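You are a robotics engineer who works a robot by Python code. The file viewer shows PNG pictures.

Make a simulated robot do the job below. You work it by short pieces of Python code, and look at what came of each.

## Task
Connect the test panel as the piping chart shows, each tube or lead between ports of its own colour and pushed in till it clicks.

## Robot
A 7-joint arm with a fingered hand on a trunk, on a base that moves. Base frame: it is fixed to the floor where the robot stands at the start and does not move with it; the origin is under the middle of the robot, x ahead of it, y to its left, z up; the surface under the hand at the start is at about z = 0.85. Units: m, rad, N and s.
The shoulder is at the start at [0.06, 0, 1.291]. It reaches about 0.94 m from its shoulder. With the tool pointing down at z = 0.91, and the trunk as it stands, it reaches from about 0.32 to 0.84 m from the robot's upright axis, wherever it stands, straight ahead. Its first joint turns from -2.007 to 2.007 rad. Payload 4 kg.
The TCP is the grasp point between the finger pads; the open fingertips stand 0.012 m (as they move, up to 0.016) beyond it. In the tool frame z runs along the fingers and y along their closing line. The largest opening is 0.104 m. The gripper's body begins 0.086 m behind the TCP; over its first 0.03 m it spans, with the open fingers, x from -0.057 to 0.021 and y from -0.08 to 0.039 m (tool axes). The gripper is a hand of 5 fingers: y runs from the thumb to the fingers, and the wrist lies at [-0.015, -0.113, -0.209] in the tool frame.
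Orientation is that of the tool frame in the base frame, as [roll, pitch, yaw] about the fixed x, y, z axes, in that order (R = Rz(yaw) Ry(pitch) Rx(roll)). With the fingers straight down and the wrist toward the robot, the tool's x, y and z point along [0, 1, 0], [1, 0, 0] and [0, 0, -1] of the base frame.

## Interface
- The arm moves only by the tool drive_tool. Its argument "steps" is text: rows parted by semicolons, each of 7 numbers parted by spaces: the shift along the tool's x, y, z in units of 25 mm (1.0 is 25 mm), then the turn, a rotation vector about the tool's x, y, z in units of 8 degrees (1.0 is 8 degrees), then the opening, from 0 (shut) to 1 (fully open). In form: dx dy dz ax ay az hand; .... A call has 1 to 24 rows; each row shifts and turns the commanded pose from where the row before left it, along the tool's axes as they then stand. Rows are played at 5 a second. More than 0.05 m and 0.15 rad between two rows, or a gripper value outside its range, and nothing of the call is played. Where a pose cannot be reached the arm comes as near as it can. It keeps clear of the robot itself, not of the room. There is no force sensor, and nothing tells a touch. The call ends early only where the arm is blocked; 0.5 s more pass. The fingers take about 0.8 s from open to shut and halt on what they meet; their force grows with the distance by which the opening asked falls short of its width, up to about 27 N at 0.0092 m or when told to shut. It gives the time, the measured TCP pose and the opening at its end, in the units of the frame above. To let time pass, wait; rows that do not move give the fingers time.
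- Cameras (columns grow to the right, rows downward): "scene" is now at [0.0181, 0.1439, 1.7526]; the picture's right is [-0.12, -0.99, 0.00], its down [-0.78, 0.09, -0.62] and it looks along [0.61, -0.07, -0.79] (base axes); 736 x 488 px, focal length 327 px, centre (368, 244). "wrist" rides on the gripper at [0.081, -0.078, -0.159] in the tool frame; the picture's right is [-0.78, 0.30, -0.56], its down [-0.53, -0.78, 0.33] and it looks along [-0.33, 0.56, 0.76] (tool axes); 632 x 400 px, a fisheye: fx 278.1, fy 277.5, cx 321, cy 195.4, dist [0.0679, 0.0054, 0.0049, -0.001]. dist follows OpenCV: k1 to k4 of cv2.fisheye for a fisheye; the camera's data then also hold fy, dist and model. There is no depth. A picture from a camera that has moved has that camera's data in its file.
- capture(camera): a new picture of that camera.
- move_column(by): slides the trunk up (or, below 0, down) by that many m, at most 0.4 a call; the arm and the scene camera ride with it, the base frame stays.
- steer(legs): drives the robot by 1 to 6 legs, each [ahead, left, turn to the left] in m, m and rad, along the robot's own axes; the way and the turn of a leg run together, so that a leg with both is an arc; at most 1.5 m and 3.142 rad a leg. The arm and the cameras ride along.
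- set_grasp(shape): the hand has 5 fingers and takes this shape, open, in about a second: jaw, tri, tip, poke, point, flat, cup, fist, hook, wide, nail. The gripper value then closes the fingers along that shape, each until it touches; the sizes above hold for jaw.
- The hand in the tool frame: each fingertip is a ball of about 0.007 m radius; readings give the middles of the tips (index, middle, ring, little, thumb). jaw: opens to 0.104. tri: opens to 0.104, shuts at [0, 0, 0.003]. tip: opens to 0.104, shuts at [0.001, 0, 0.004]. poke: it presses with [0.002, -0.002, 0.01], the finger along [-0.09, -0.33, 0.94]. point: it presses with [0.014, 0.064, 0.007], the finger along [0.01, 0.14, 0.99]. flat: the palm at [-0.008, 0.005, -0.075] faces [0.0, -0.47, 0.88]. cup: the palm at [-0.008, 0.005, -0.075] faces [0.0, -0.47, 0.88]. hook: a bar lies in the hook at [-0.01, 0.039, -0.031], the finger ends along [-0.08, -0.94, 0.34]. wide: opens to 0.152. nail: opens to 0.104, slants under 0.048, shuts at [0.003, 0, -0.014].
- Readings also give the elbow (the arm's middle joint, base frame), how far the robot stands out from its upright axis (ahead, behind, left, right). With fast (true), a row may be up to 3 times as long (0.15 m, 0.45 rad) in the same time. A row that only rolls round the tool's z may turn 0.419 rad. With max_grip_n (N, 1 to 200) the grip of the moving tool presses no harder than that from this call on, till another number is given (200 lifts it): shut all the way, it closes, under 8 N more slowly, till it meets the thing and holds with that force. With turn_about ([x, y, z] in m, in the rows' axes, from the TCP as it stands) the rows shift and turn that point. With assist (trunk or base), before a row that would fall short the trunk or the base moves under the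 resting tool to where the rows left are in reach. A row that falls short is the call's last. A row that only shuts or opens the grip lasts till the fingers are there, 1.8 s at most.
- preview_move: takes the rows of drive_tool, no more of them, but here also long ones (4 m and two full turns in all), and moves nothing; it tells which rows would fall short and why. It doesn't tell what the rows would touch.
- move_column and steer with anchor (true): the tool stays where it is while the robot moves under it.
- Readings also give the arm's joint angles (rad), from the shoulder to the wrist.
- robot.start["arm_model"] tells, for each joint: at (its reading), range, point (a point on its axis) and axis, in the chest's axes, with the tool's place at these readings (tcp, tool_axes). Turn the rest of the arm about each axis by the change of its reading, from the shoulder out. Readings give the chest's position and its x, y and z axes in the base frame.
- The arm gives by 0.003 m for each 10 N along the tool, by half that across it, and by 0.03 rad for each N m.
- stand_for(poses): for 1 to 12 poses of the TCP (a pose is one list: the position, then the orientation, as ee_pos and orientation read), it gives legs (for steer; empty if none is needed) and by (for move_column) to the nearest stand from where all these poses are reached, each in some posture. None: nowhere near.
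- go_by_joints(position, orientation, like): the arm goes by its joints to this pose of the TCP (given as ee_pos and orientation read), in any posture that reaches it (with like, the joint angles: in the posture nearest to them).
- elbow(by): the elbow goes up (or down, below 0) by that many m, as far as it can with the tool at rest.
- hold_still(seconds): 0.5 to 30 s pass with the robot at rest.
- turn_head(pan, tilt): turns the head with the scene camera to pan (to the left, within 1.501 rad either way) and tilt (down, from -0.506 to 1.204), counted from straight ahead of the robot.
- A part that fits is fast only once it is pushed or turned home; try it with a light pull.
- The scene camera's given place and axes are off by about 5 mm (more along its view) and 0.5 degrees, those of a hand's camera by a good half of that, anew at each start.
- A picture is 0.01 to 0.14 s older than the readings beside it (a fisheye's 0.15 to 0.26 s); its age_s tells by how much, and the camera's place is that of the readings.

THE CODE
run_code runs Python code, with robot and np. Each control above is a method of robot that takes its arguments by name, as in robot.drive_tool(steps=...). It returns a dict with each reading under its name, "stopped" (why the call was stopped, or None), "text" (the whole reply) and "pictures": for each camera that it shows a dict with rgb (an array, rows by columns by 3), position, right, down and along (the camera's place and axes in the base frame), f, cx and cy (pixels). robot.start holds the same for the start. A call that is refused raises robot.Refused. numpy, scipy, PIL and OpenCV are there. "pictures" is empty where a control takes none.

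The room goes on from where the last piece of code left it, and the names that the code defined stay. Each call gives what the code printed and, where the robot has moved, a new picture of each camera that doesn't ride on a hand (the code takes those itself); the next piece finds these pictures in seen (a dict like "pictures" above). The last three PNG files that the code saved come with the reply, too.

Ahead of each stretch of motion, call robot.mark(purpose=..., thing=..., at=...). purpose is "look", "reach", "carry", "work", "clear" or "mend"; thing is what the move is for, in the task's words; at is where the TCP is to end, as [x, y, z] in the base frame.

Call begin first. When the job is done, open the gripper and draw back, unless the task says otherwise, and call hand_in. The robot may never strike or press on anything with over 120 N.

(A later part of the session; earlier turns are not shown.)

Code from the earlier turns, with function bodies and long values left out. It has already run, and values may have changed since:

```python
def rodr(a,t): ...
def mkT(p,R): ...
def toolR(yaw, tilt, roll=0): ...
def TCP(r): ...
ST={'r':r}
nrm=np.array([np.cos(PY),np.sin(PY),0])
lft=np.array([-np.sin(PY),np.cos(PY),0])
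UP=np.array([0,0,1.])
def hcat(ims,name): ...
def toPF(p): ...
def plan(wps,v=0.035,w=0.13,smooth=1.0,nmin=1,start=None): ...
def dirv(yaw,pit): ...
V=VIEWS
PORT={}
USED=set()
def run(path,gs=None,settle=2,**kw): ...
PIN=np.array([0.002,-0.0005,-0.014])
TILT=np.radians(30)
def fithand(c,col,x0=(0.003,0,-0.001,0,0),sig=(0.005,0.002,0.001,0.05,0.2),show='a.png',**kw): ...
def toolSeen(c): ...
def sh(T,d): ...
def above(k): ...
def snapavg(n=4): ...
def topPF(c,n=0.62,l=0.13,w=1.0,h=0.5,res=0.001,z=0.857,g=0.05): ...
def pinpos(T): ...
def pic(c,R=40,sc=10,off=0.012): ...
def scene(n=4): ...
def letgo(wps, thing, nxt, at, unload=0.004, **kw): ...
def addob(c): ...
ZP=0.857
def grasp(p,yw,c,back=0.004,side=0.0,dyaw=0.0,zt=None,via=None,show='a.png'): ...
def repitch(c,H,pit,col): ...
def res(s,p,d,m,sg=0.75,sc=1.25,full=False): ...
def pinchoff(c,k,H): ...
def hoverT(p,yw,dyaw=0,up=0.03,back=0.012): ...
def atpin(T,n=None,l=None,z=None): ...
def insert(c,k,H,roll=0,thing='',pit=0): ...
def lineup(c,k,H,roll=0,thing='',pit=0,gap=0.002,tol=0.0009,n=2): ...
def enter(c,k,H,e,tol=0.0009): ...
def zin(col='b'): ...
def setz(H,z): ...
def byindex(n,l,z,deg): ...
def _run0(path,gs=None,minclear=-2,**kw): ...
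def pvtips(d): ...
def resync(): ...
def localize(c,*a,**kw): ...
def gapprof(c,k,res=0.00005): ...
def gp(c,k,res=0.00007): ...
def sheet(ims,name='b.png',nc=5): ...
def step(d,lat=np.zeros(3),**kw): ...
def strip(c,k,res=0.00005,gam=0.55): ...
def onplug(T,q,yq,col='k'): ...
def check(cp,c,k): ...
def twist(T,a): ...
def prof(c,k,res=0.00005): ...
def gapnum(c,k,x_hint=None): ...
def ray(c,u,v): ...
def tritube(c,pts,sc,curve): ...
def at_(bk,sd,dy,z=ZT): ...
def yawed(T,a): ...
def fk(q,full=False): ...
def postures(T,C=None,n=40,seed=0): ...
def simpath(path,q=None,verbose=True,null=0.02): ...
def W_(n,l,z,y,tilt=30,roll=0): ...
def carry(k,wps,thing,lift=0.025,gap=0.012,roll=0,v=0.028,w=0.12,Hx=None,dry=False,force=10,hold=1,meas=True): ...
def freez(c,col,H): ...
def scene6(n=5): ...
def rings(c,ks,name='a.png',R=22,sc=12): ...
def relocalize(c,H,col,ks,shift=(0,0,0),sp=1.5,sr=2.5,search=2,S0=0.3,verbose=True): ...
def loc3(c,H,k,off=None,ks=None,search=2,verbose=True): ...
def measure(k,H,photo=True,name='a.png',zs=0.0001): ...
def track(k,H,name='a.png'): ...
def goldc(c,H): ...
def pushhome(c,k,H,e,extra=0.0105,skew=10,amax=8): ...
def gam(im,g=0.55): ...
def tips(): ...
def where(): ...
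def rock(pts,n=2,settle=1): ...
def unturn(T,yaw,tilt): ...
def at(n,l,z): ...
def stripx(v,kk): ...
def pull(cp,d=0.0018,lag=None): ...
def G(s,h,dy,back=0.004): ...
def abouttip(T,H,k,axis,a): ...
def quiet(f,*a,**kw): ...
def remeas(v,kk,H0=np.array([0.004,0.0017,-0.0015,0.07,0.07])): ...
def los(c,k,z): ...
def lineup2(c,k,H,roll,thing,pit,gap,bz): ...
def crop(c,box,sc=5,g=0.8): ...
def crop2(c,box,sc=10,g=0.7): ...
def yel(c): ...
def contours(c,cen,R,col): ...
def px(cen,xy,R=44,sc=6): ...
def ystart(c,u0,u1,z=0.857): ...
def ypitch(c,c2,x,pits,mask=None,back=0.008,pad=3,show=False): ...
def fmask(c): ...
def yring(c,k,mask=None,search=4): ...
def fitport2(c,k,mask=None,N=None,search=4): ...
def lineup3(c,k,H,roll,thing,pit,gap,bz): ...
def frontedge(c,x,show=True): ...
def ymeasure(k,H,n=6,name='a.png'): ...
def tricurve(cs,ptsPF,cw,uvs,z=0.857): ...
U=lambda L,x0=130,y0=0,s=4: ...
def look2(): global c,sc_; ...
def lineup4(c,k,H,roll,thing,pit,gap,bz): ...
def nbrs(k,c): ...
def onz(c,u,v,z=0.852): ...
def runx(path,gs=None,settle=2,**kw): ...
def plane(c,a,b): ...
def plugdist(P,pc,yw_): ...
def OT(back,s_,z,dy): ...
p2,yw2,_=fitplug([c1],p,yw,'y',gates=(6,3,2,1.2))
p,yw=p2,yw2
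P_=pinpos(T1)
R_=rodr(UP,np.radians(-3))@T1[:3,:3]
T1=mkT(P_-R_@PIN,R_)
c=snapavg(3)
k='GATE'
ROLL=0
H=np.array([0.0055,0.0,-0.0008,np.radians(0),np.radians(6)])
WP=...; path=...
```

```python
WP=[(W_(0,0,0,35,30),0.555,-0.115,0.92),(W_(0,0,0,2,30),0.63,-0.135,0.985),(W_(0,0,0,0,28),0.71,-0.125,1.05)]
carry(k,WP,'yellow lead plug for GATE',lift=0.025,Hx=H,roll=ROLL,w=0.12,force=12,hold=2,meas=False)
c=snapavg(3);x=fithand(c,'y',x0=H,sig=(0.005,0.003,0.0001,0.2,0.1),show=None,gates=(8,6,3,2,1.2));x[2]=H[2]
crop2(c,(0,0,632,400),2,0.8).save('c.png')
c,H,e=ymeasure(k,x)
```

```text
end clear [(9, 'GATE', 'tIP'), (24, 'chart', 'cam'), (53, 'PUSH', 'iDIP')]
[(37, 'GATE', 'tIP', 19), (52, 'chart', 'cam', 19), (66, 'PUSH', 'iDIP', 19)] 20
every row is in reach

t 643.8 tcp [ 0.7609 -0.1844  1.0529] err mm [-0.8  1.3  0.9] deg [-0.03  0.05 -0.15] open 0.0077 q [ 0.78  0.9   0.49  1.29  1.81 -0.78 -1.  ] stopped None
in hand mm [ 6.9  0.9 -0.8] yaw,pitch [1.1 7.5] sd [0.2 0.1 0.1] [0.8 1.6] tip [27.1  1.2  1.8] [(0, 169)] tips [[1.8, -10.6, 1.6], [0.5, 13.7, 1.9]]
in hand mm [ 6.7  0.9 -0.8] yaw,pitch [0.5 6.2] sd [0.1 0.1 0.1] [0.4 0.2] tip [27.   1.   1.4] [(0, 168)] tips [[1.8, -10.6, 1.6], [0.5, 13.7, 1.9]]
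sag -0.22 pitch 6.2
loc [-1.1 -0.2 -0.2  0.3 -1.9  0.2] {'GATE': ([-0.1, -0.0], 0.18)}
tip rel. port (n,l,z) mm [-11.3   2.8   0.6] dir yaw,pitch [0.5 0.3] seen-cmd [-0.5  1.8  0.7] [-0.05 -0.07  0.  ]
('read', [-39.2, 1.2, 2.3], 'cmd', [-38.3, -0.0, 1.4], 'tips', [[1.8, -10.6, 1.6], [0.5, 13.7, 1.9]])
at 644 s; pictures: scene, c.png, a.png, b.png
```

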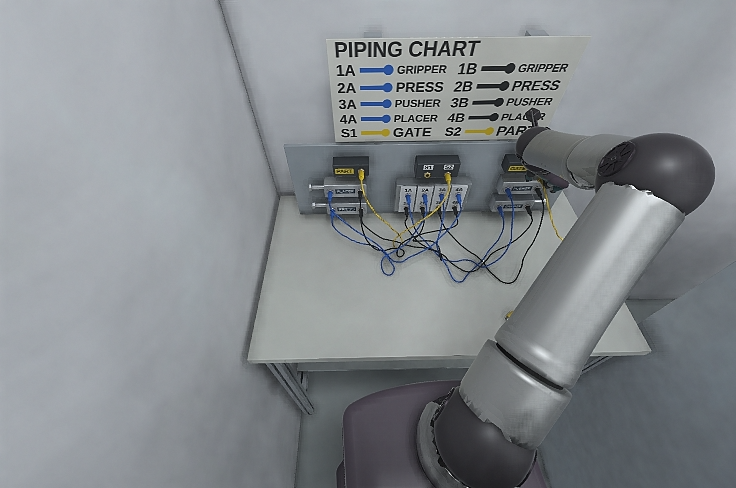

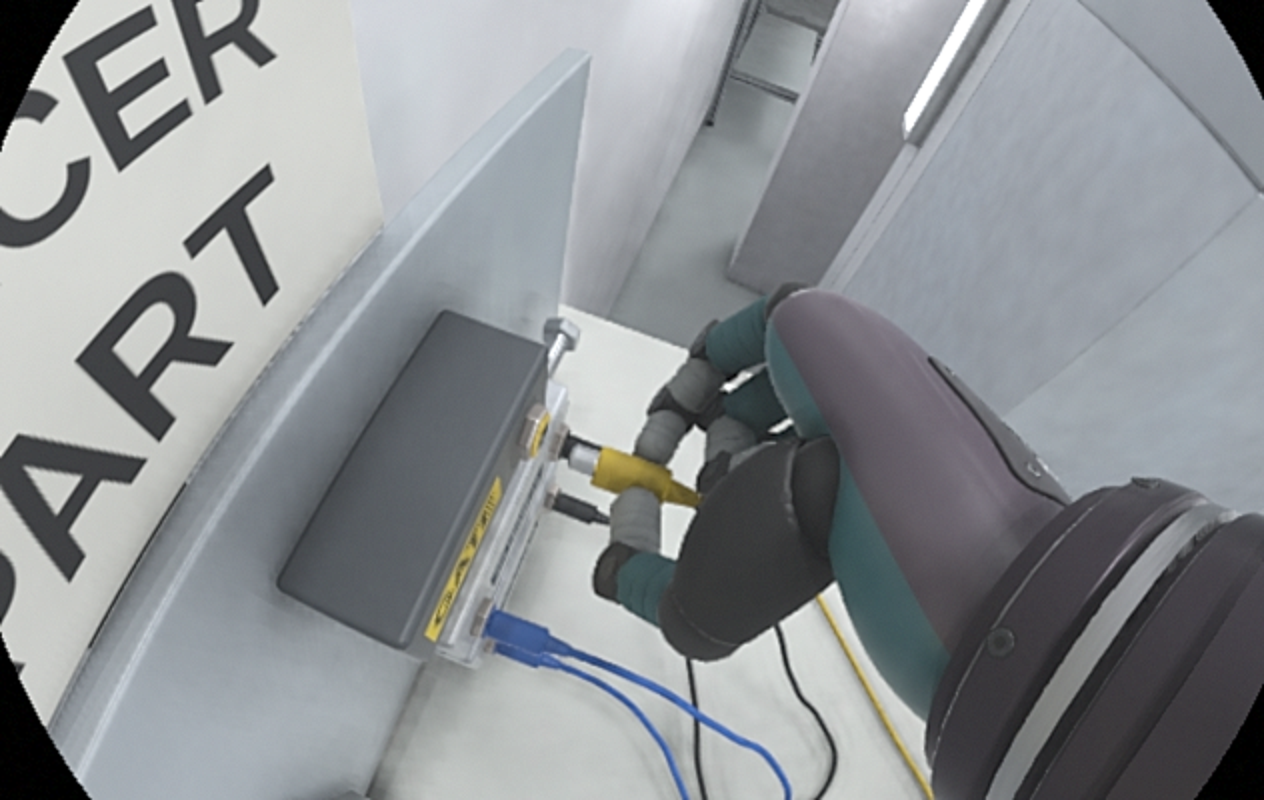

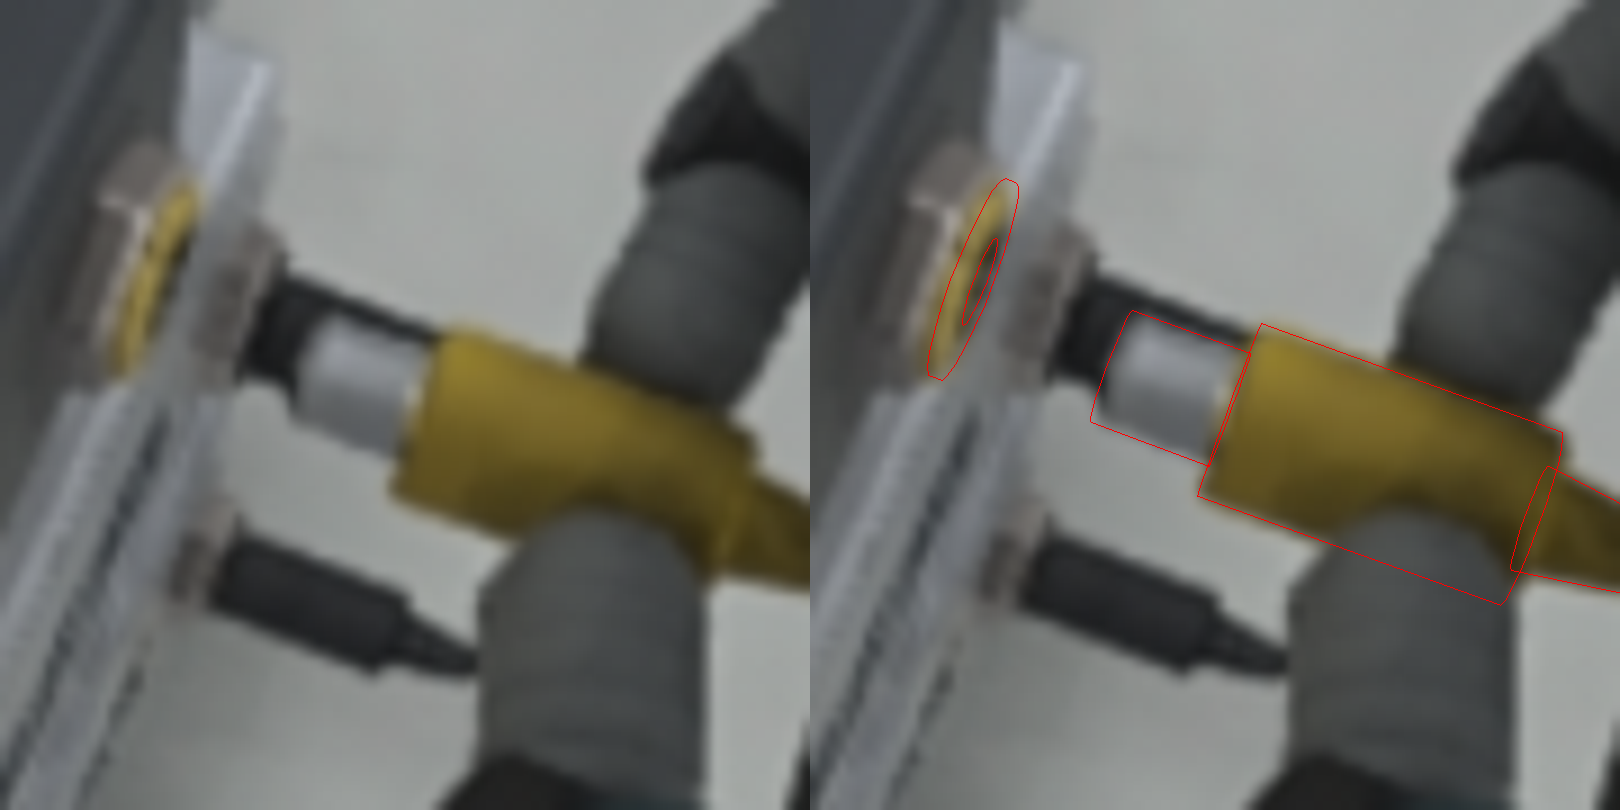

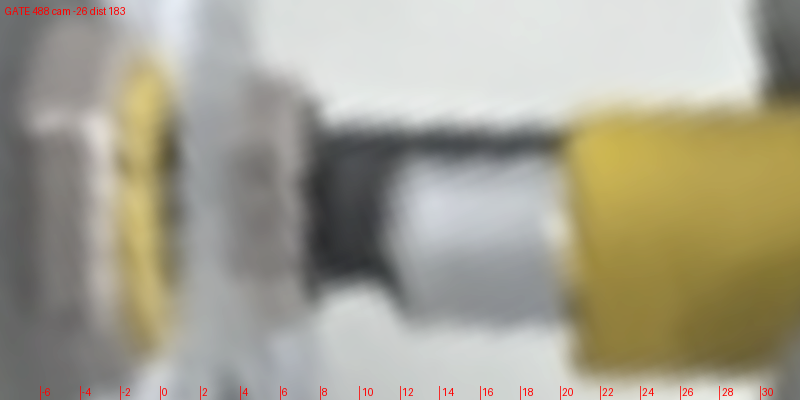

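```python
for v in V:
    if v.get('cam')!='wrist' or 'r' not in v: continue
    T=TCP(v['r']);P=pinpos(T)
    for kk in ('PART','S2','GATE'):
        d=(toPF(P)-toPF(PORT[kk]))*1e3
        if -45<d[0]<0 and abs(d[1])<10 and abs(d[2])<12:
            ft=np.array(v['r']['fingertips'])[[0,4]];fw=np.array([toPF(T[:3,:3]@f+T[:3,3])-toPF(PORT[kk]) for f in ft])*1e3
            tl=np.degrees(np.arcsin(T[2,0]))
            print(v.get('id'),kk,np.round(d,1),'tipsH',np.round((ft-PIN)@toolR(0,TILT).T*1e3,1).tolist(),'mid',np.round(fw.mean(0),1),'tilt %.1f'%tl,np.round(v.get('d',np.zeros(6))[:3]*1e3,1) if v.get('d') is not None else None)
```

```text
321 S2 [-36.5   0.5   1.9] tipsH [[2.3, -10.8, -0.5], [0.3, 12.9, 1.2]] mid [-35.1   1.5   2.1] tilt 27.0 [ 1.1 -0.6  0.8]
322 S2 [-26.1  -1.7   1.7] tipsH [[2.3, -10.8, -0.5], [0.3, 12.9, 1.2]] mid [-24.7  -0.7   1.9] tilt 26.7 [ 0.6 -0.2  1. ]
323 S2 [-22.1  -0.8   1.6] tipsH [[2.3, -10.8, -0.5], [-0.2, 11.8, 0.5]] mid [-21.   -0.4   1.5] tilt 26.7 [-0.4 -0.9  1.6]
324 S2 [-25.2  -1.1   0.1] tipsH [[2.3, -10.8, -0.5], [0.5, 12.1, 1.1]] mid [-23.7  -0.6   0.3] tilt 26.7 [ 1.1 -1.   1.6]
325 S2 [-21.   -1.2   1.4] tipsH [[0.7, -10.7, -0.5], [0.1, 12.2, 0.8]] mid [-20.5  -0.5   1.5] tilt 25.2 [ 0.4 -0.3  1.1]
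326 S2 [-20.   -1.    2.4] tipsH [[0.7, -10.7, -0.5], [0.1, 12.2, 0.8]] mid [-19.5  -0.3   2.5] tilt 25.0 [-0.  -0.5 -0.9]
327 S2 [-10.6  -0.3   2.3] tipsH [[2.8, -9.8, 0.8], [-3.7, 11.1, 0.6]] mid [-10.9   0.4   3. ] tilt 25.1 [ 0.1 -1.   0.3]
328 S2 [-12.9  -0.3   1.8] tipsH [[2.1, -9.2, 0.5], [-1.7, 11.8, -0.6]] mid [-12.6   1.    1.7] tilt 25.0 [ 1.1 -1.3  0. ]
407 PART [-36.    0.4  -0.5] tipsH [[1.1, -10.4, 0.5], [1.0, 13.4, 2.2]] mid [-34.7   1.9   0.6] tilt 24.4 None
408 PART [-36.    0.4  -0.5] tipsH [[1.1, -10.4, 0.5], [1.0, 13.4, 2.2]] mid [-34.7   1.9   0.6] tilt 24.4 [ 0.4 -2.1  0.4]
409 PART [-29.6  -0.9   1.8] tipsH [[1.1, -10.4, 0.5], [1.0, 13.4, 2.2]] mid [-28.4   0.6   2.9] tilt 23.7 [ 0.4 -0.9 -0.6]
410 PART [-26.4   1.6   0.6] tipsH [[0.2, -10.2, 0.6], [0.1, 12.7, 2.7]] mid [-26.    2.9   2.1] tilt 23.8 [ 0.3 -0.7  0.7]
411 PART [-14.2   2.2   1.1] tipsH [[2.1, -10.5, 0.6], [-3.9, 11.7, 0.6]] mid [-14.9   3.    1.8] tilt 23.8 [ 0.2 -0.3  0.1]
412 PART [-17.5   1.1   1.8] tipsH [[1.6, -9.7, 1.0], [-1.3, 12.4, 1.1]] mid [-17.    2.5   2.8] tilt 23.8 [ 3.5 -2.2 -0. ]
487 GATE [-39.2   1.2   2.3] tipsH [[1.8, -10.6, 1.6], [0.5, 13.7, 1.9]] mid [-37.9   2.8   3.9] tilt 23.9 None
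488 GATE [-39.2   1.2   2.3] tipsH [[1.8, -10.6, 1.6], [0.5, 13.7, 1.9]] mid [-37.9   2.8   3.9] tilt 23.9 [-0.7  0.2  0. ]
at 644 s; pictures: none, as the robot has not moved
```

```python
for v in V:
    if v.get('id') not in (321,322,323,324,325,326,327,328,408,409,410,411,412,488): continue
    T=v['cmd'];P=pinpos(T);kk='S2' if v['id']<400 else 'PART' if v['id']<450 else 'GATE'
    d=(toPF(P)-toPF(PORT[kk]))*1e3
    ft=np.array(v['r']['fingertips'])[[0,4]];fw=np.array([toPF(T[:3,:3]@f+T[:3,3])-toPF(PORT[kk]) for f in ft])*1e3
    Ts=toolSeen(v);ds=(toPF(pinpos(Ts))-toPF(PORT[kk]))*1e3
    print(v['id'],kk,'cmd',np.round(d,1),'mid',np.round(fw.mean(0),1),'tilt %.1f'%np.degrees(np.arcsin(T[2,0])),'seen',np.round(ds,1),'open',v['r'].get('opening'))
print([k_ for k_ in ST['r'].keys()])
```

```text
321 S2 cmd [-36.4  -0.8   1. ] mid [-35.    0.2   1.3] tilt 27.0 seen [-37.6   1.    0.7] open 0.0071
322 S2 cmd [-24.9  -2.3   2. ] mid [-23.5  -1.4   2.3] tilt 26.5 seen [-25.9  -0.9   1.8] open 0.0071
323 S2 cmd [-20.1  -1.6   2. ] mid [-19.   -1.2   1.9] tilt 26.5 seen [-22.7  -0.    1. ] open 0.0072
324 S2 cmd [-24.6  -2.1   0.2] mid [-23.2  -1.6   0.4] tilt 26.5 seen [-25.5  -0.5  -0.2] open 0.0068
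325 S2 cmd [-19.6  -1.9   0.6] mid [-19.2  -1.2   0.7] tilt 25.1 seen [-21.9  -0.3   0.1] open 0.0068
326 S2 cmd [-17.8  -2.4   2.4] mid [-17.4  -1.7   2.5] tilt 25.1 seen [-20.8  -0.6   1.6] open 0.0066
327 S2 cmd [-2.1 -2.2  2.7] mid [-2.4 -1.5  3.4] tilt 25.1 seen [-10.4  -0.    2.5] open 0.0056
328 S2 cmd [-12.5  -2.7   2.7] mid [-12.1  -1.4   2.6] tilt 25.1 seen [-12.8  -0.5   2.3] open 0.0053
408 PART cmd [-37.8  -0.6   1.4] mid [-36.5   1.    2.5] tilt 24.2 seen [-36.7   0.9   1.1] open 0.008
409 PART cmd [-30.7  -1.2   2. ] mid [-29.4   0.4   3.2] tilt 23.8 seen [-30.6  -0.6   1.8] open 0.008
410 PART cmd [-24.5  -0.1   1.9] mid [-24.1   1.3   3.5] tilt 23.8 seen [-25.2   1.    1.4] open 0.0083
411 PART cmd [-7.8  0.2  2.5] mid [-8.5  1.   3.1] tilt 23.8 seen [-15.1   2.1   2. ] open 0.0066
412 PART cmd [-18.2  -0.3   2.5] mid [-17.7   1.1   3.4] tilt 23.8 seen [-19.8  -1.2   3.6] open 0.0063
488 GATE cmd [-38.3  -0.    1.4] mid [-36.9   1.5   3. ] tilt 24.0 seen [-38.8   1.8   2. ] open 0.0077
['stopped', 'text', 't', 'ee_pos', 'orientation', 'opening', 'shape', 'fingertips', 'joint angles', 'elbow', "joints allow a turn about the tool's z of", 'trunk travel left (down, up)', 'robot x, y, heading', 'stands out', 'chest position', 'chest axes', 'head pan, tilt', 'pictures']
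at 644 s; pictures: none, as the robot has not moved
```

```python
c,H,e,b=lineup4(c,k,H,ROLL,'yellow lead plug for GATE',np.radians(1.5),0.0008,0.0004)
```

```text
bias [0.  0.2 0.4] clear [(14, 'GATE', 'tIP'), (32, 'chart', 'cam'), (54, 'PUSH', 'iDIP')]
t 645.2 tcp [ 0.7705 -0.1881  1.0514] err mm [-0.5  0.8  0.2] deg [ 0.08  0.05 -0.03] open 0.0077 q [ 0.77  0.92  0.48  1.26  1.8  -0.77 -0.98] stopped None
in hand mm [ 6.6  0.8 -0.8] yaw,pitch [-0.3  5.3] sd [0.1 0.1 0.1] [0.4 0.2] tip [26.9  0.7  1.1] [(0, 167)] tips [[1.8, -10.6, 1.6], [0.5, 13.7, 1.9]]
sag -0.29 pitch 5.3
loc [ 0.2  0.2  0.  -0.3  0.4 -0.1] {'GATE': ([0.0, 0.0], 0.18)}
tip rel. port (n,l,z) mm [-2.7 -0.4 -0.3] dir yaw,pitch [-0.9  0.5] seen-cmd [-1.1  1.5  0.4] [ 0.04  0.07 -0.03]
('read', [-29.6, -1.6, 0.7], 'cmd', [-29.1, -2.4, 0.5], 'tips', [[1.8, -10.6, 1.6], [0.5, 13.7, 1.9]])
less bias [-2.7 -0.6 -0.7]
at 645 s; pictures: scene, a.png, b.png
```

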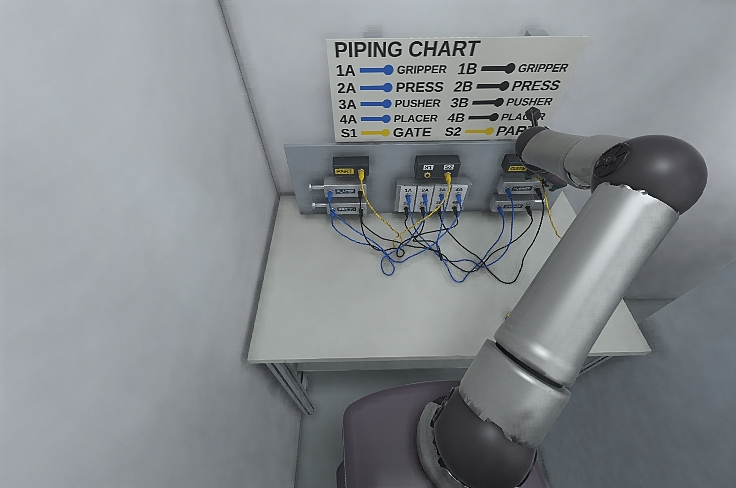

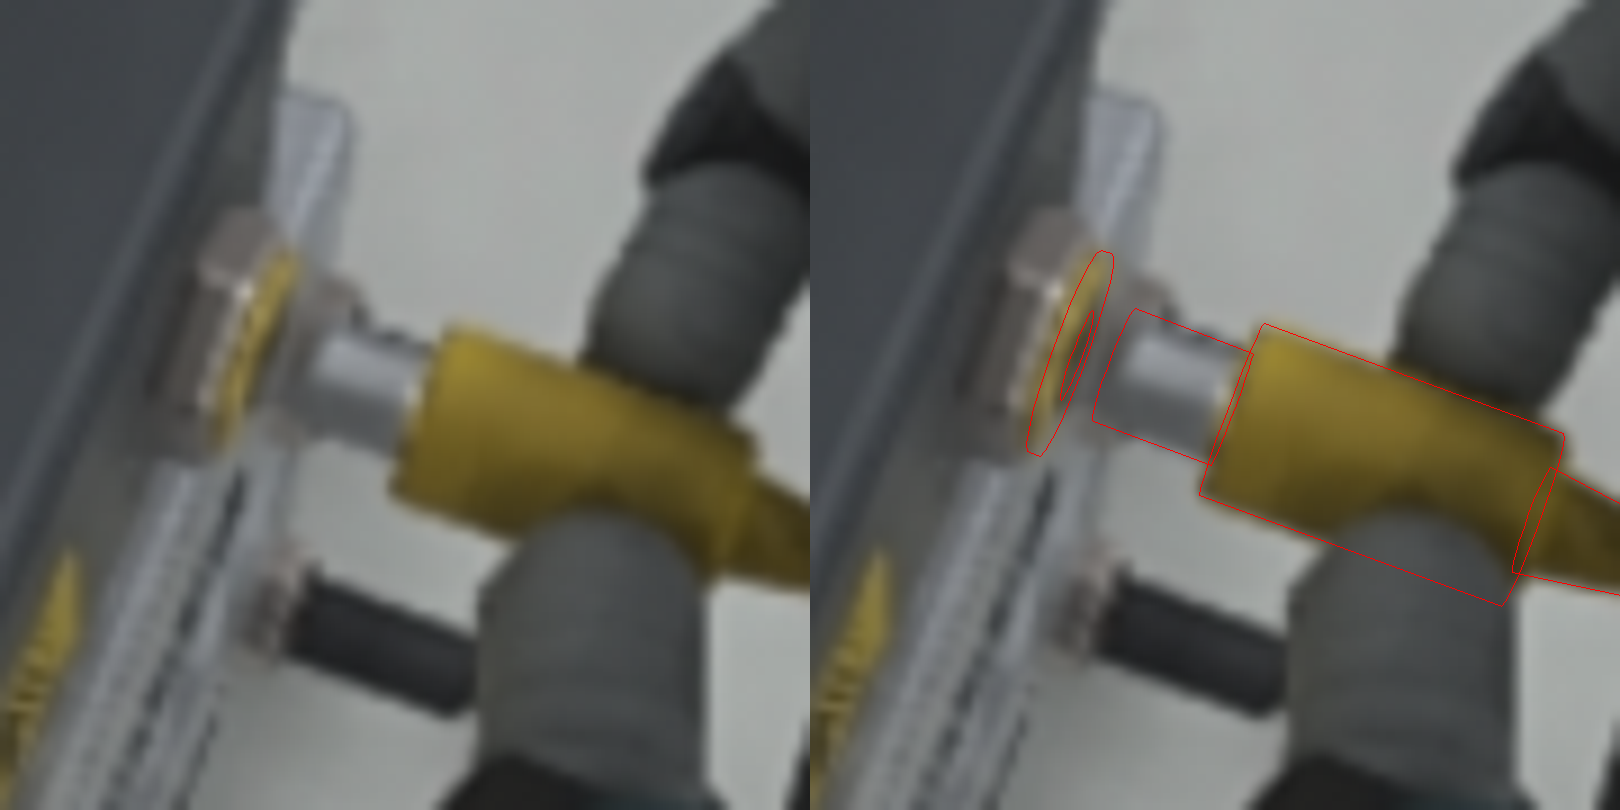

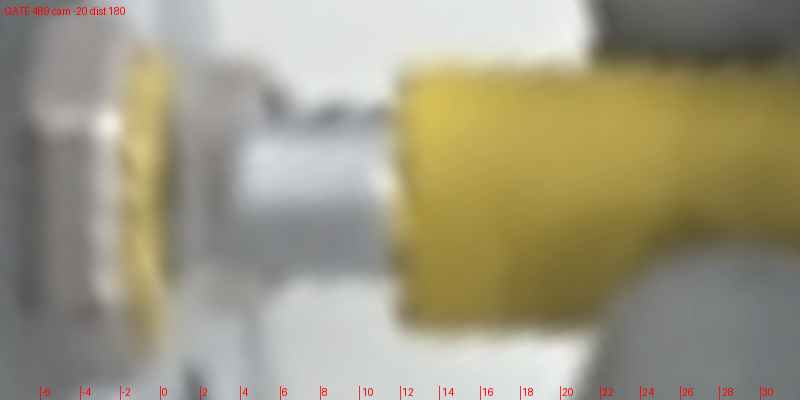

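```python
corr=0.0005*lft+0.0006*UP
Ta=sh(ST['cmd'],corr);run([Ta]+plan([sh(Ta,0.0055*nrm)],v=0.002,start=Ta),minclear=-9);c,H2,e=ymeasure(k,H)
```

```text
t 647.2 tcp [ 0.7752 -0.1886  1.0528] err mm [-1.3  0.3  1. ] deg [ 0.08  0.05 -0.14] open 0.0075 q [ 0.76  0.93  0.49  1.24  1.8  -0.78 -0.99] stopped None
in hand mm [ 5.2  1.2 -0.8] yaw,pitch [2.1 7.5] sd [0.1 0.1 0.1] [0.4 0.2] tip [25.4  2.   1.8] [(0, 167)] tips [[0.1, -10.2, 0.6], [-0.7, 12.1, 1.4]]
sag 0.03 pitch 7.5
loc [ 0.3 -0.1  0.   0.1  0.5 -0. ] {'GATE': ([0.0, -0.0], 0.14)}
tip rel. port (n,l,z) mm [1.1 0.9 1.3] dir yaw,pitch [1.5 2.7] seen-cmd [-1.3  1.1  0.4] [ 0.01  0.05 -0.05]
('read', [-24.9, -1.7, 2.1], 'cmd', [-23.6, -1.9, 1.1], 'tips', [[0.1, -10.2, 0.6], [-0.7, 12.1, 1.4]])
at 647 s; pictures: scene, a.png, b.png
```

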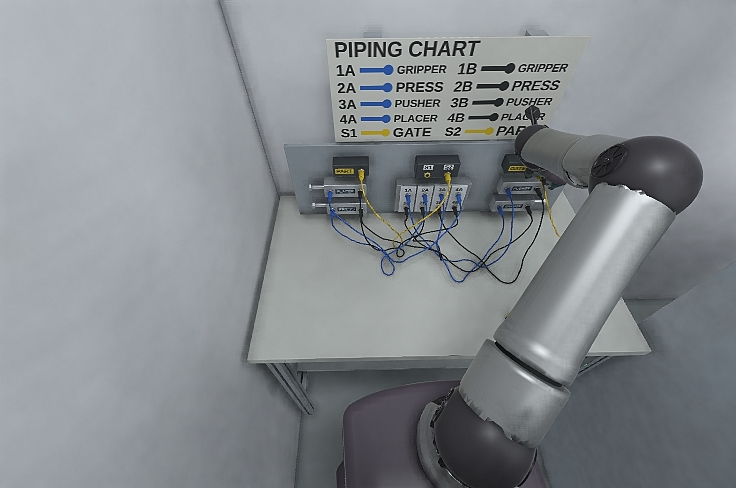

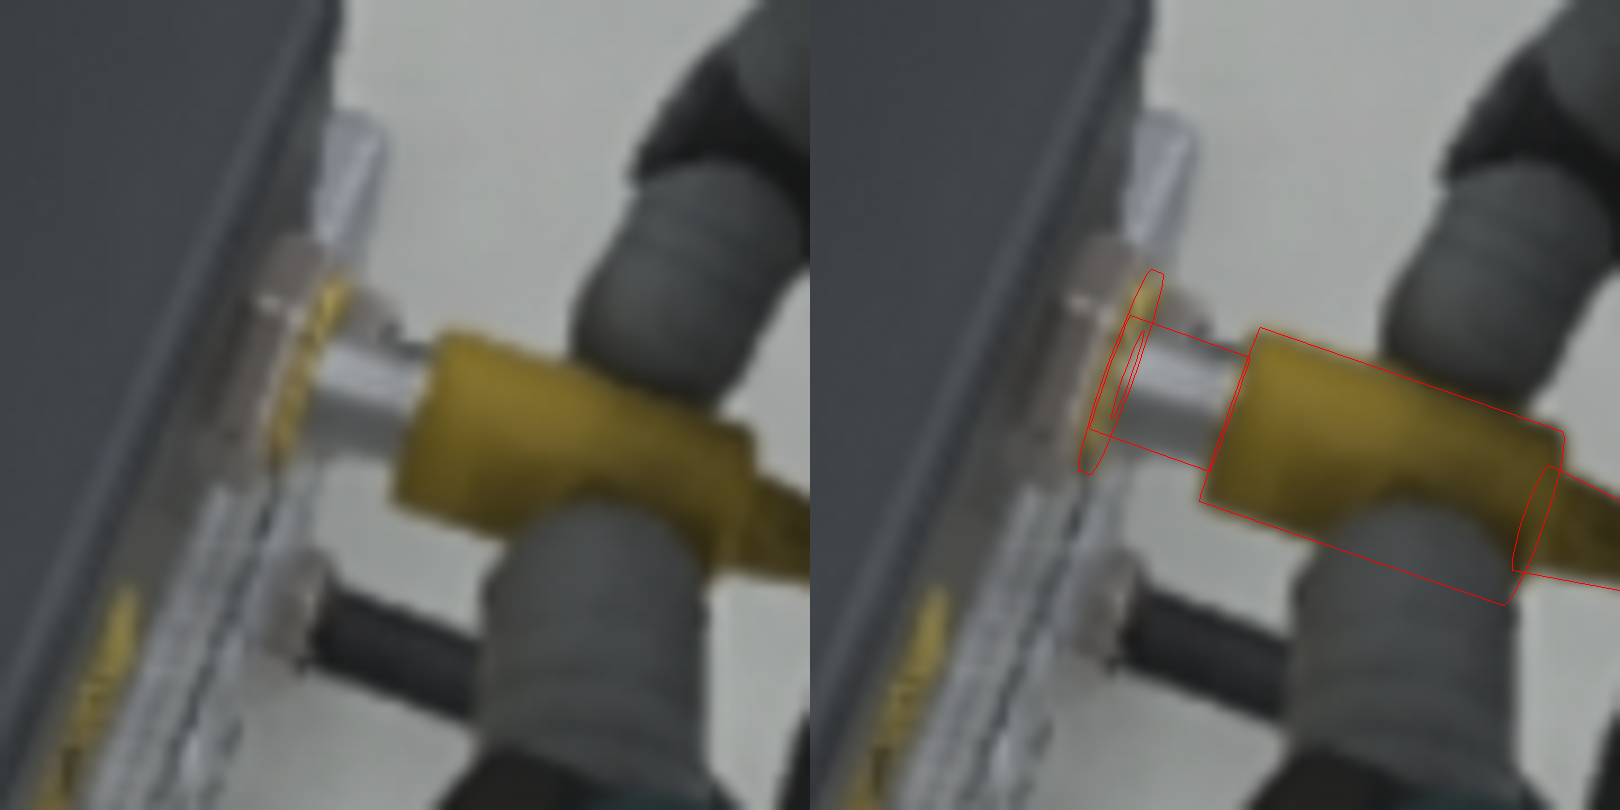

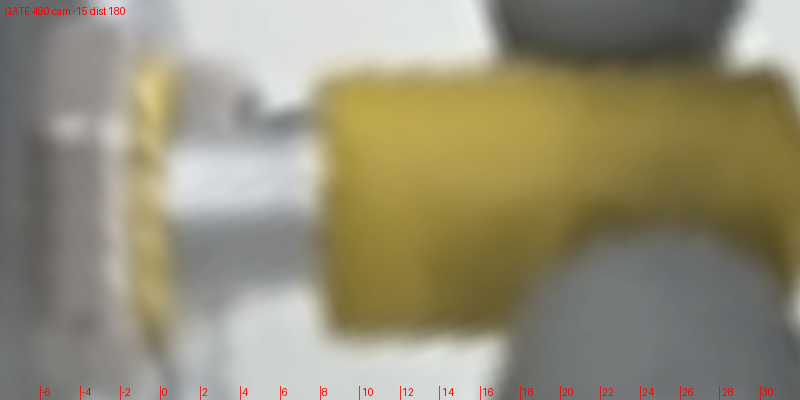

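```python
byid={v['id']:v for v in V if 'id' in v}
sheet([strip(byid[323],'S2',gam=0.8),strip(byid[325],'S2',gam=0.8),strip(byid[410],'PART',gam=0.8),strip(c,k,gam=0.8)],'a.png',2)
print(np.round(pinchoff(c,k,H2)*1e3,1))
```

```text
[-24.9   0.2   0.1]
at 647 s; pictures: a.png
```

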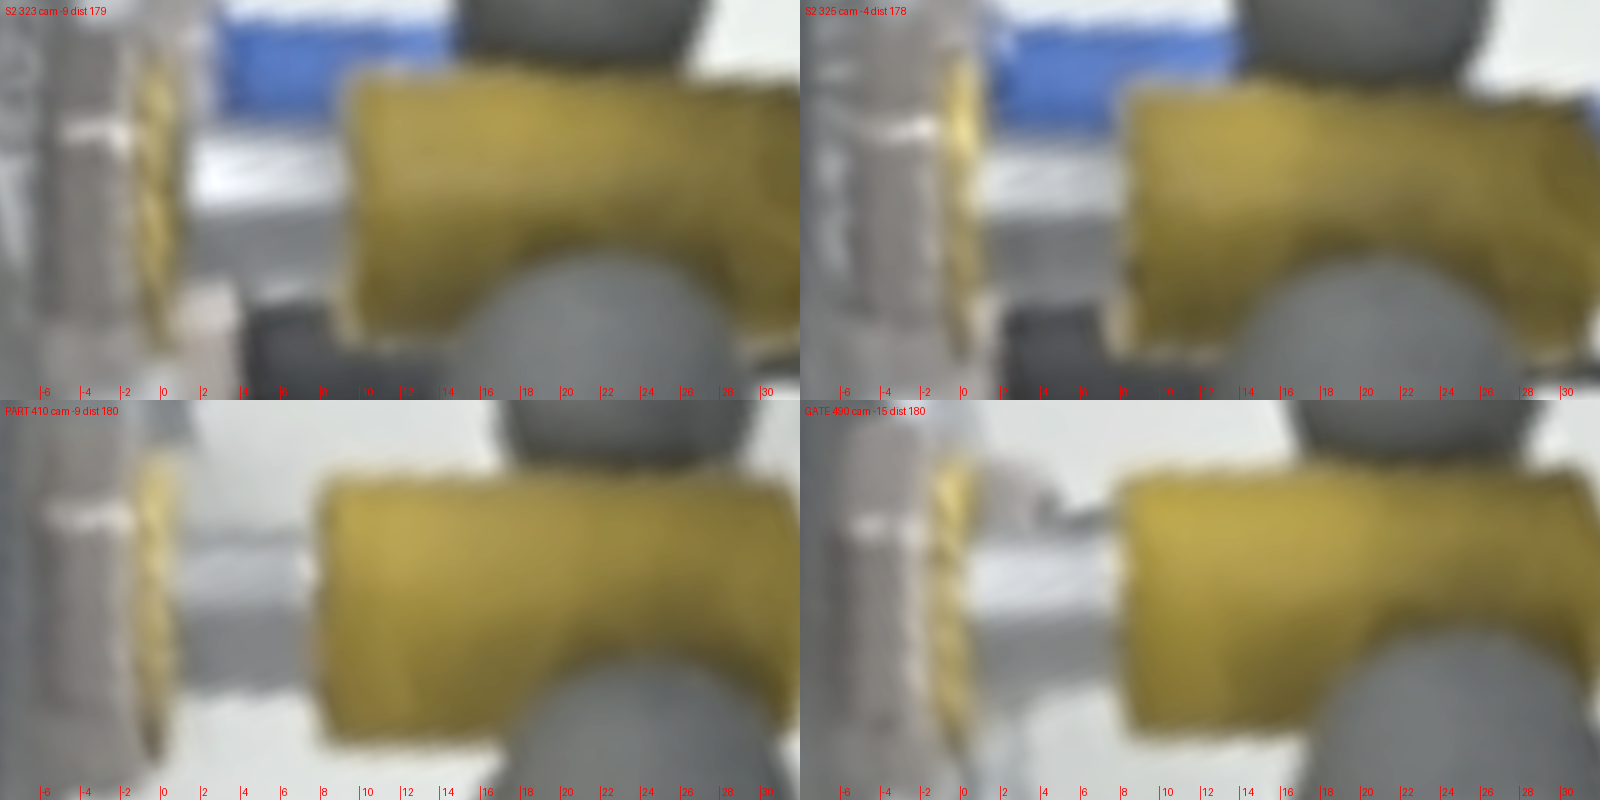

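```python
e2=e.copy();e2[2]+=0.0016
robot.mark(purpose='work',thing='yellow lead plug for GATE',at=sh(ST['cmd'],0.008*nrm)[:3,3].tolist())
cp=pushhome(c,k,H2,e2,extra=0.009,skew=10,amax=8);print(where())
sheet([strip(byid[411],'PART',gam=0.8),strip(byid[327],'S2',gam=0.8),strip(cp,k,gam=0.8)],'a.png',2)
crop2(cp,(230,170,390,300),7,0.7).save('b.png')
```

```text
pinch off [-2.  -0.2 -1.4] push 0.016873187321813126 turn -7.949746411237522 off -0.0008764470084972885
real clear [(10, 'GATE', 'tIP'), (21, 'chart', 'cam'), (56, 'PUSH', 'tIP')]
t 649.9 tcp [ 0.7858 -0.1896  1.0521] err mm [-7.4  0.6 -0.9] deg [-0.17 -0.08 -0.32] open 0.0059 q [ 0.69  0.98  0.47  1.12  1.83 -0.92 -0.92] stopped None
push lag 7.5
('read', [-14.2, -1.2, 1.4], 'cmd', [-6.7, -1.2, 2.3], 'tips', [[2.1, -10.3, 0.4], [-3.8, 11.7, 0.4]])
at 650 s; pictures: scene, a.png, b.png
```

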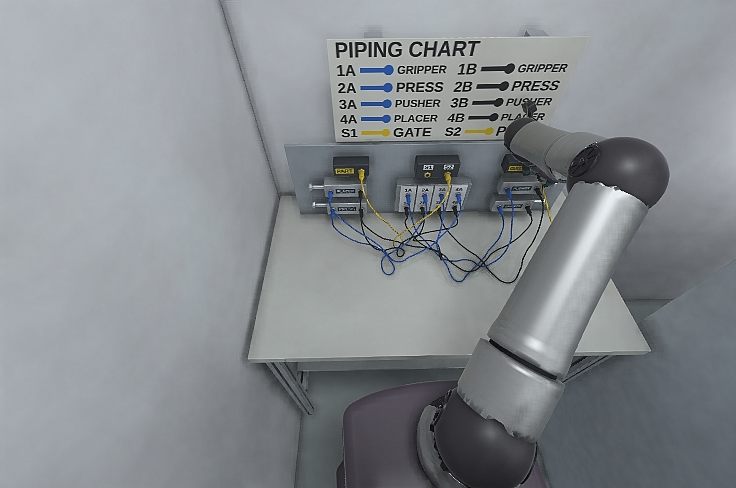

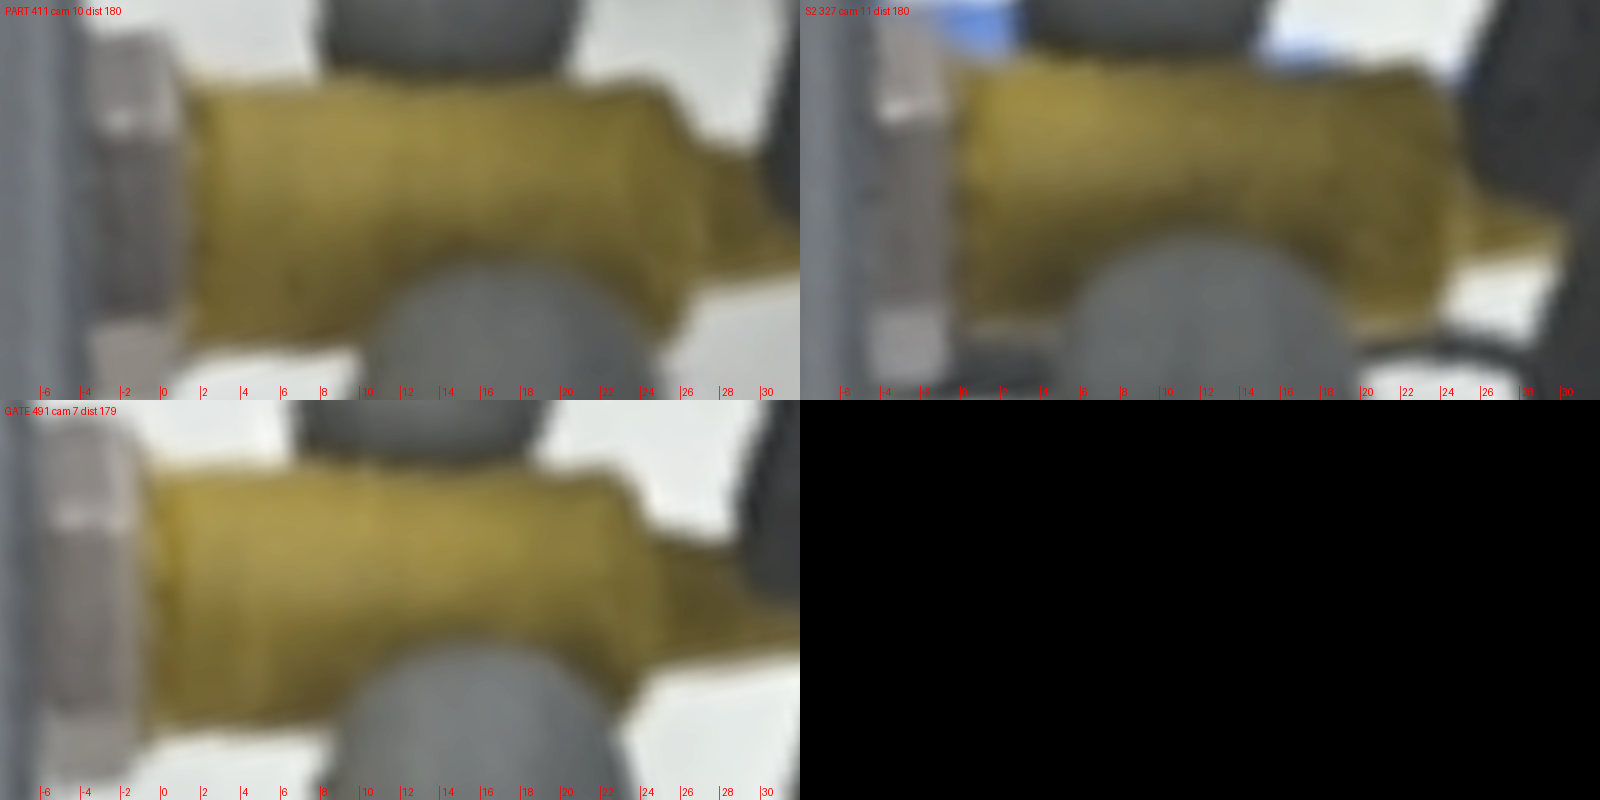

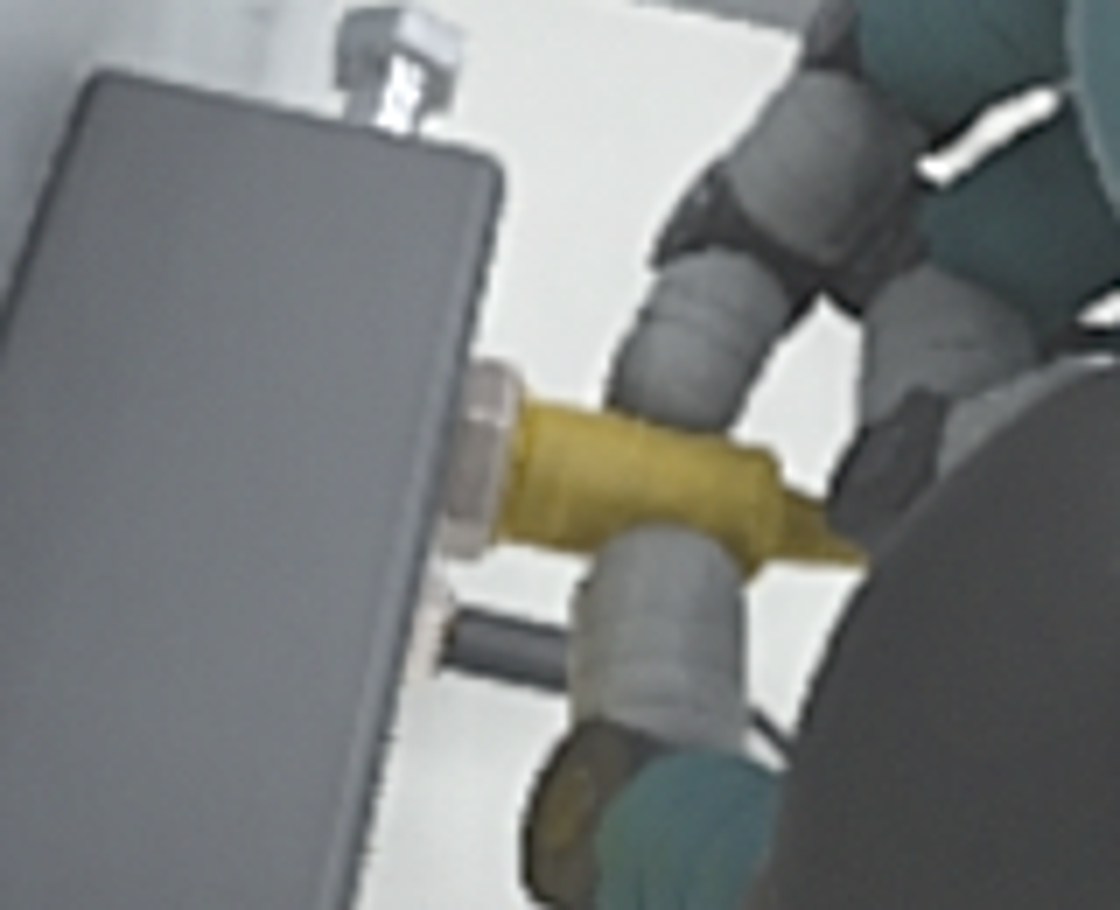

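```python
c=pull(cp,d=0.002,lag=0.007);print(where())
hcat([crop2(cp,(250,190,380,290),6,0.7),crop2(c,(250,190,380,290),6,0.7)],'a.png')
sc_=scene6(8);topPF(sc_,n=0.6,l=-0.1,w=0.52,h=0.5,res=0.0005,g=0.05).save('c.png')
```

```text
t 651.2 tcp [ 0.7839 -0.1896  1.0525] err mm [ 1.1  0.2 -0.5] deg [-0.13 -0.15 -0.  ] open 0.0055 q [ 0.7   0.96  0.47  1.16  1.83 -0.9  -0.91] stopped None
pull lag 1.9
('read', [-16.1, -1.4, 1.8], 'cmd', [-17.1, -1.7, 2.3], 'tips', [[2.1, -9.9, 0.1], [-2.6, 12.8, -0.0]])
at 651 s; pictures: scene, b.png, a.png, c.png
```

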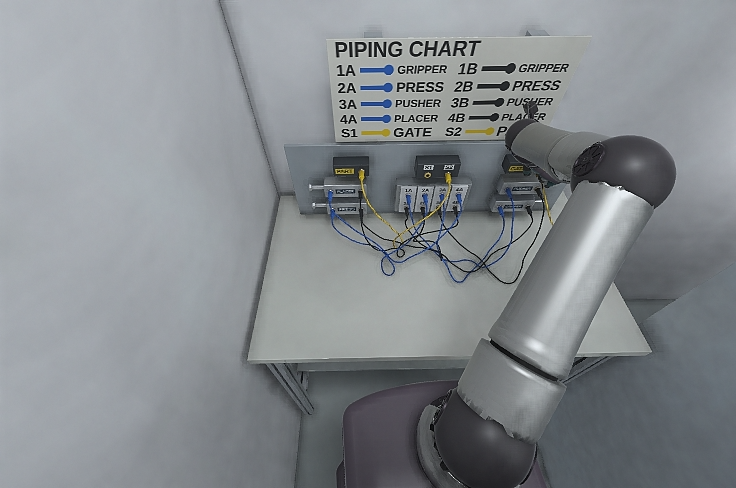

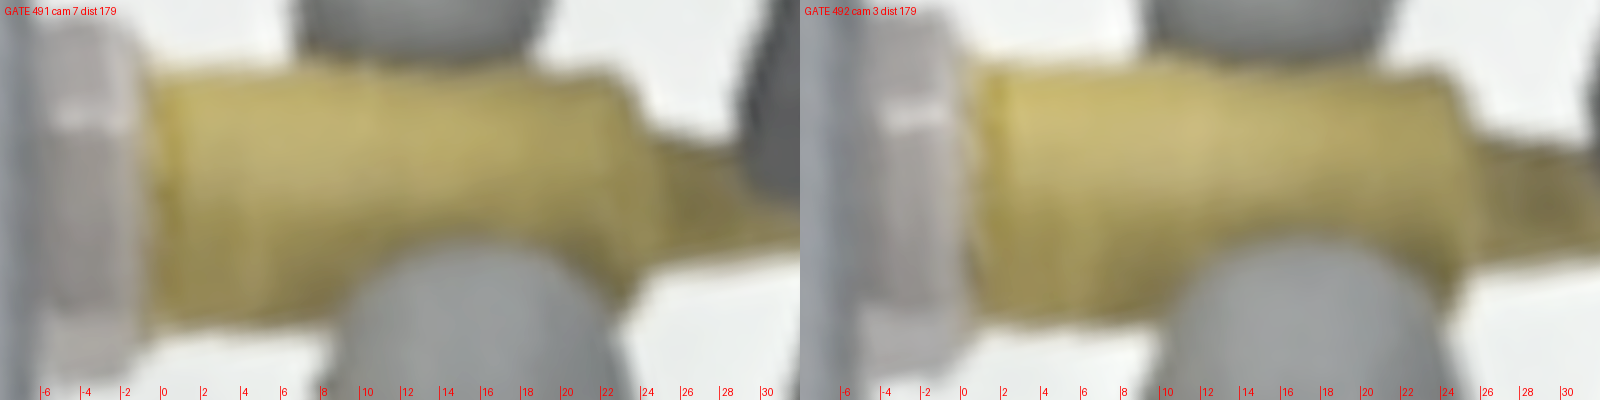

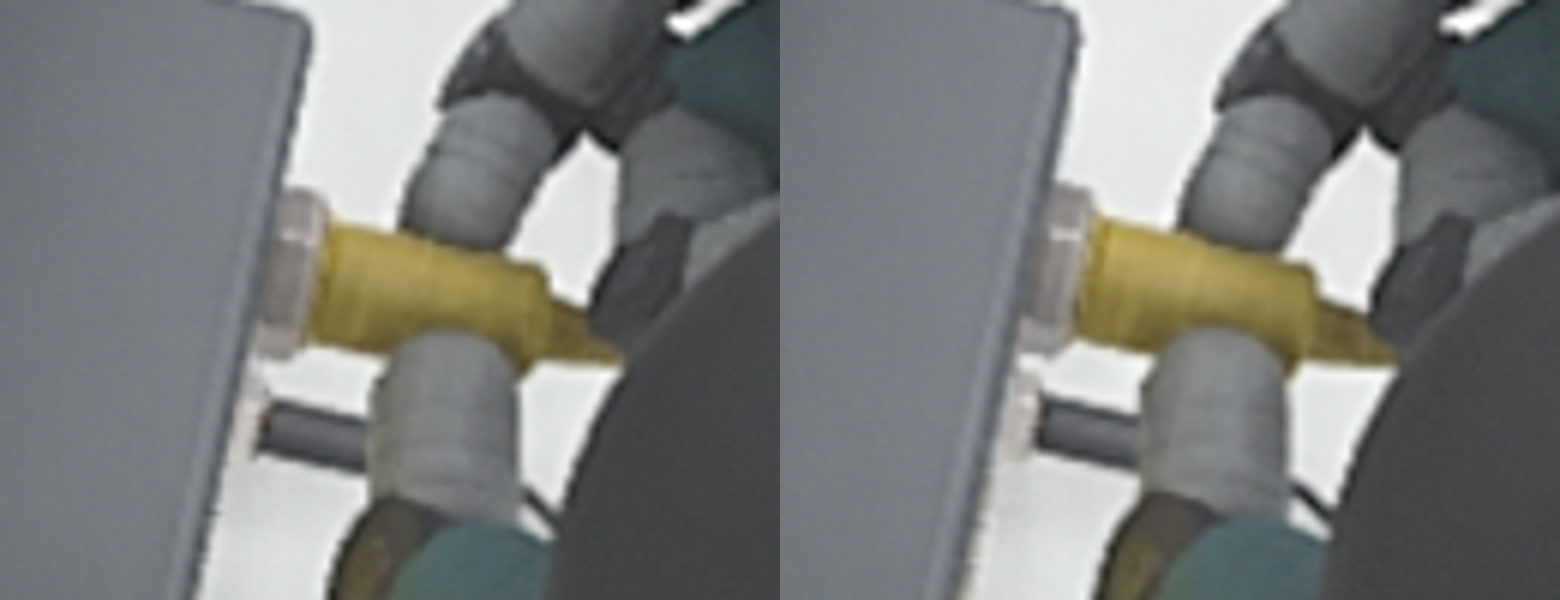

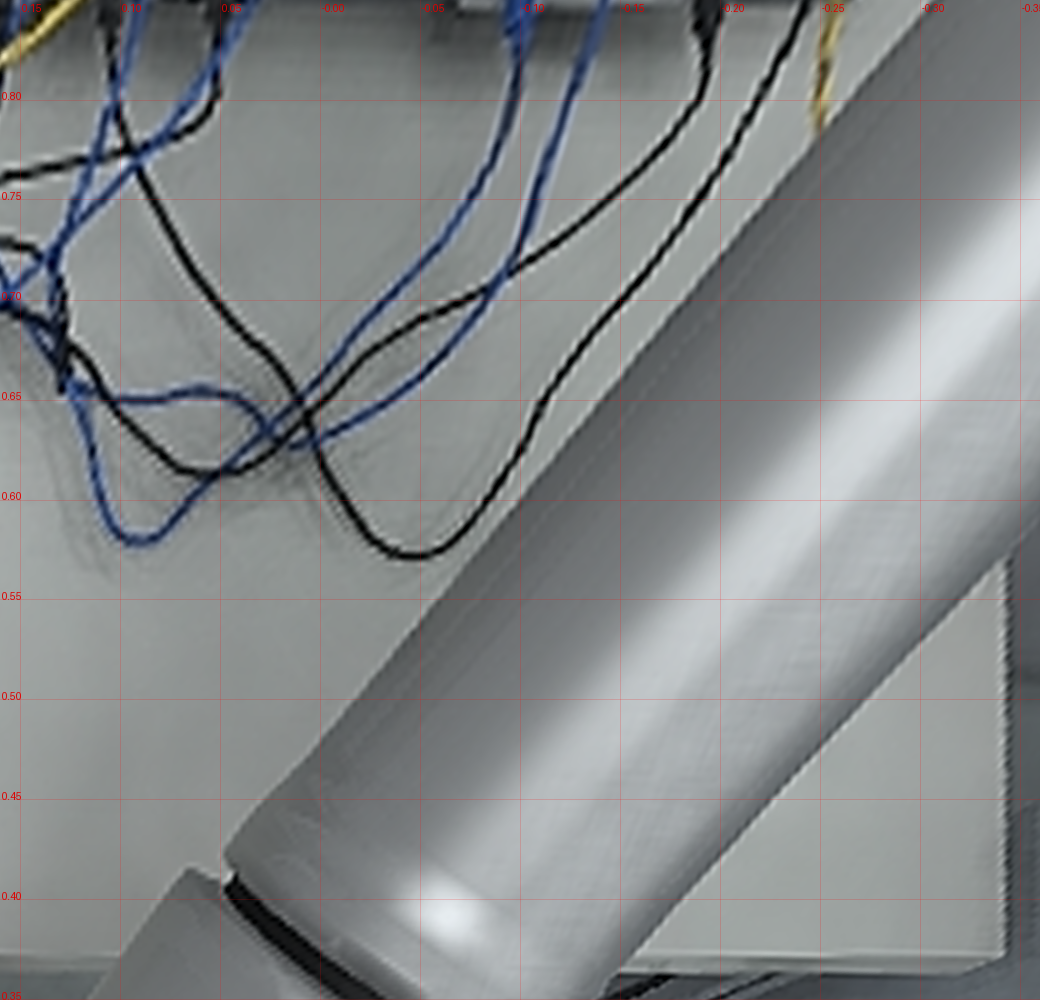

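```python
USED.add('GATE')
crop2(c,(0,0,632,400),2,0.8).save('a.png')
print([(v['id'],v['cam']) for v in V[-6:] if 'id' in v])
print(np.round(onz(sc_,508,316,ZP),3))
crop2(sc_,(460,250,600,370),8,0.8).save('b.png')
```

```text
[(495, 'scene'), (496, 'scene'), (497, 'scene'), (498, 'scene'), (499, 'scene'), (500, 'scene')]
[ 0.468 -0.014  0.857]
at 651 s; pictures: a.png, b.png
```

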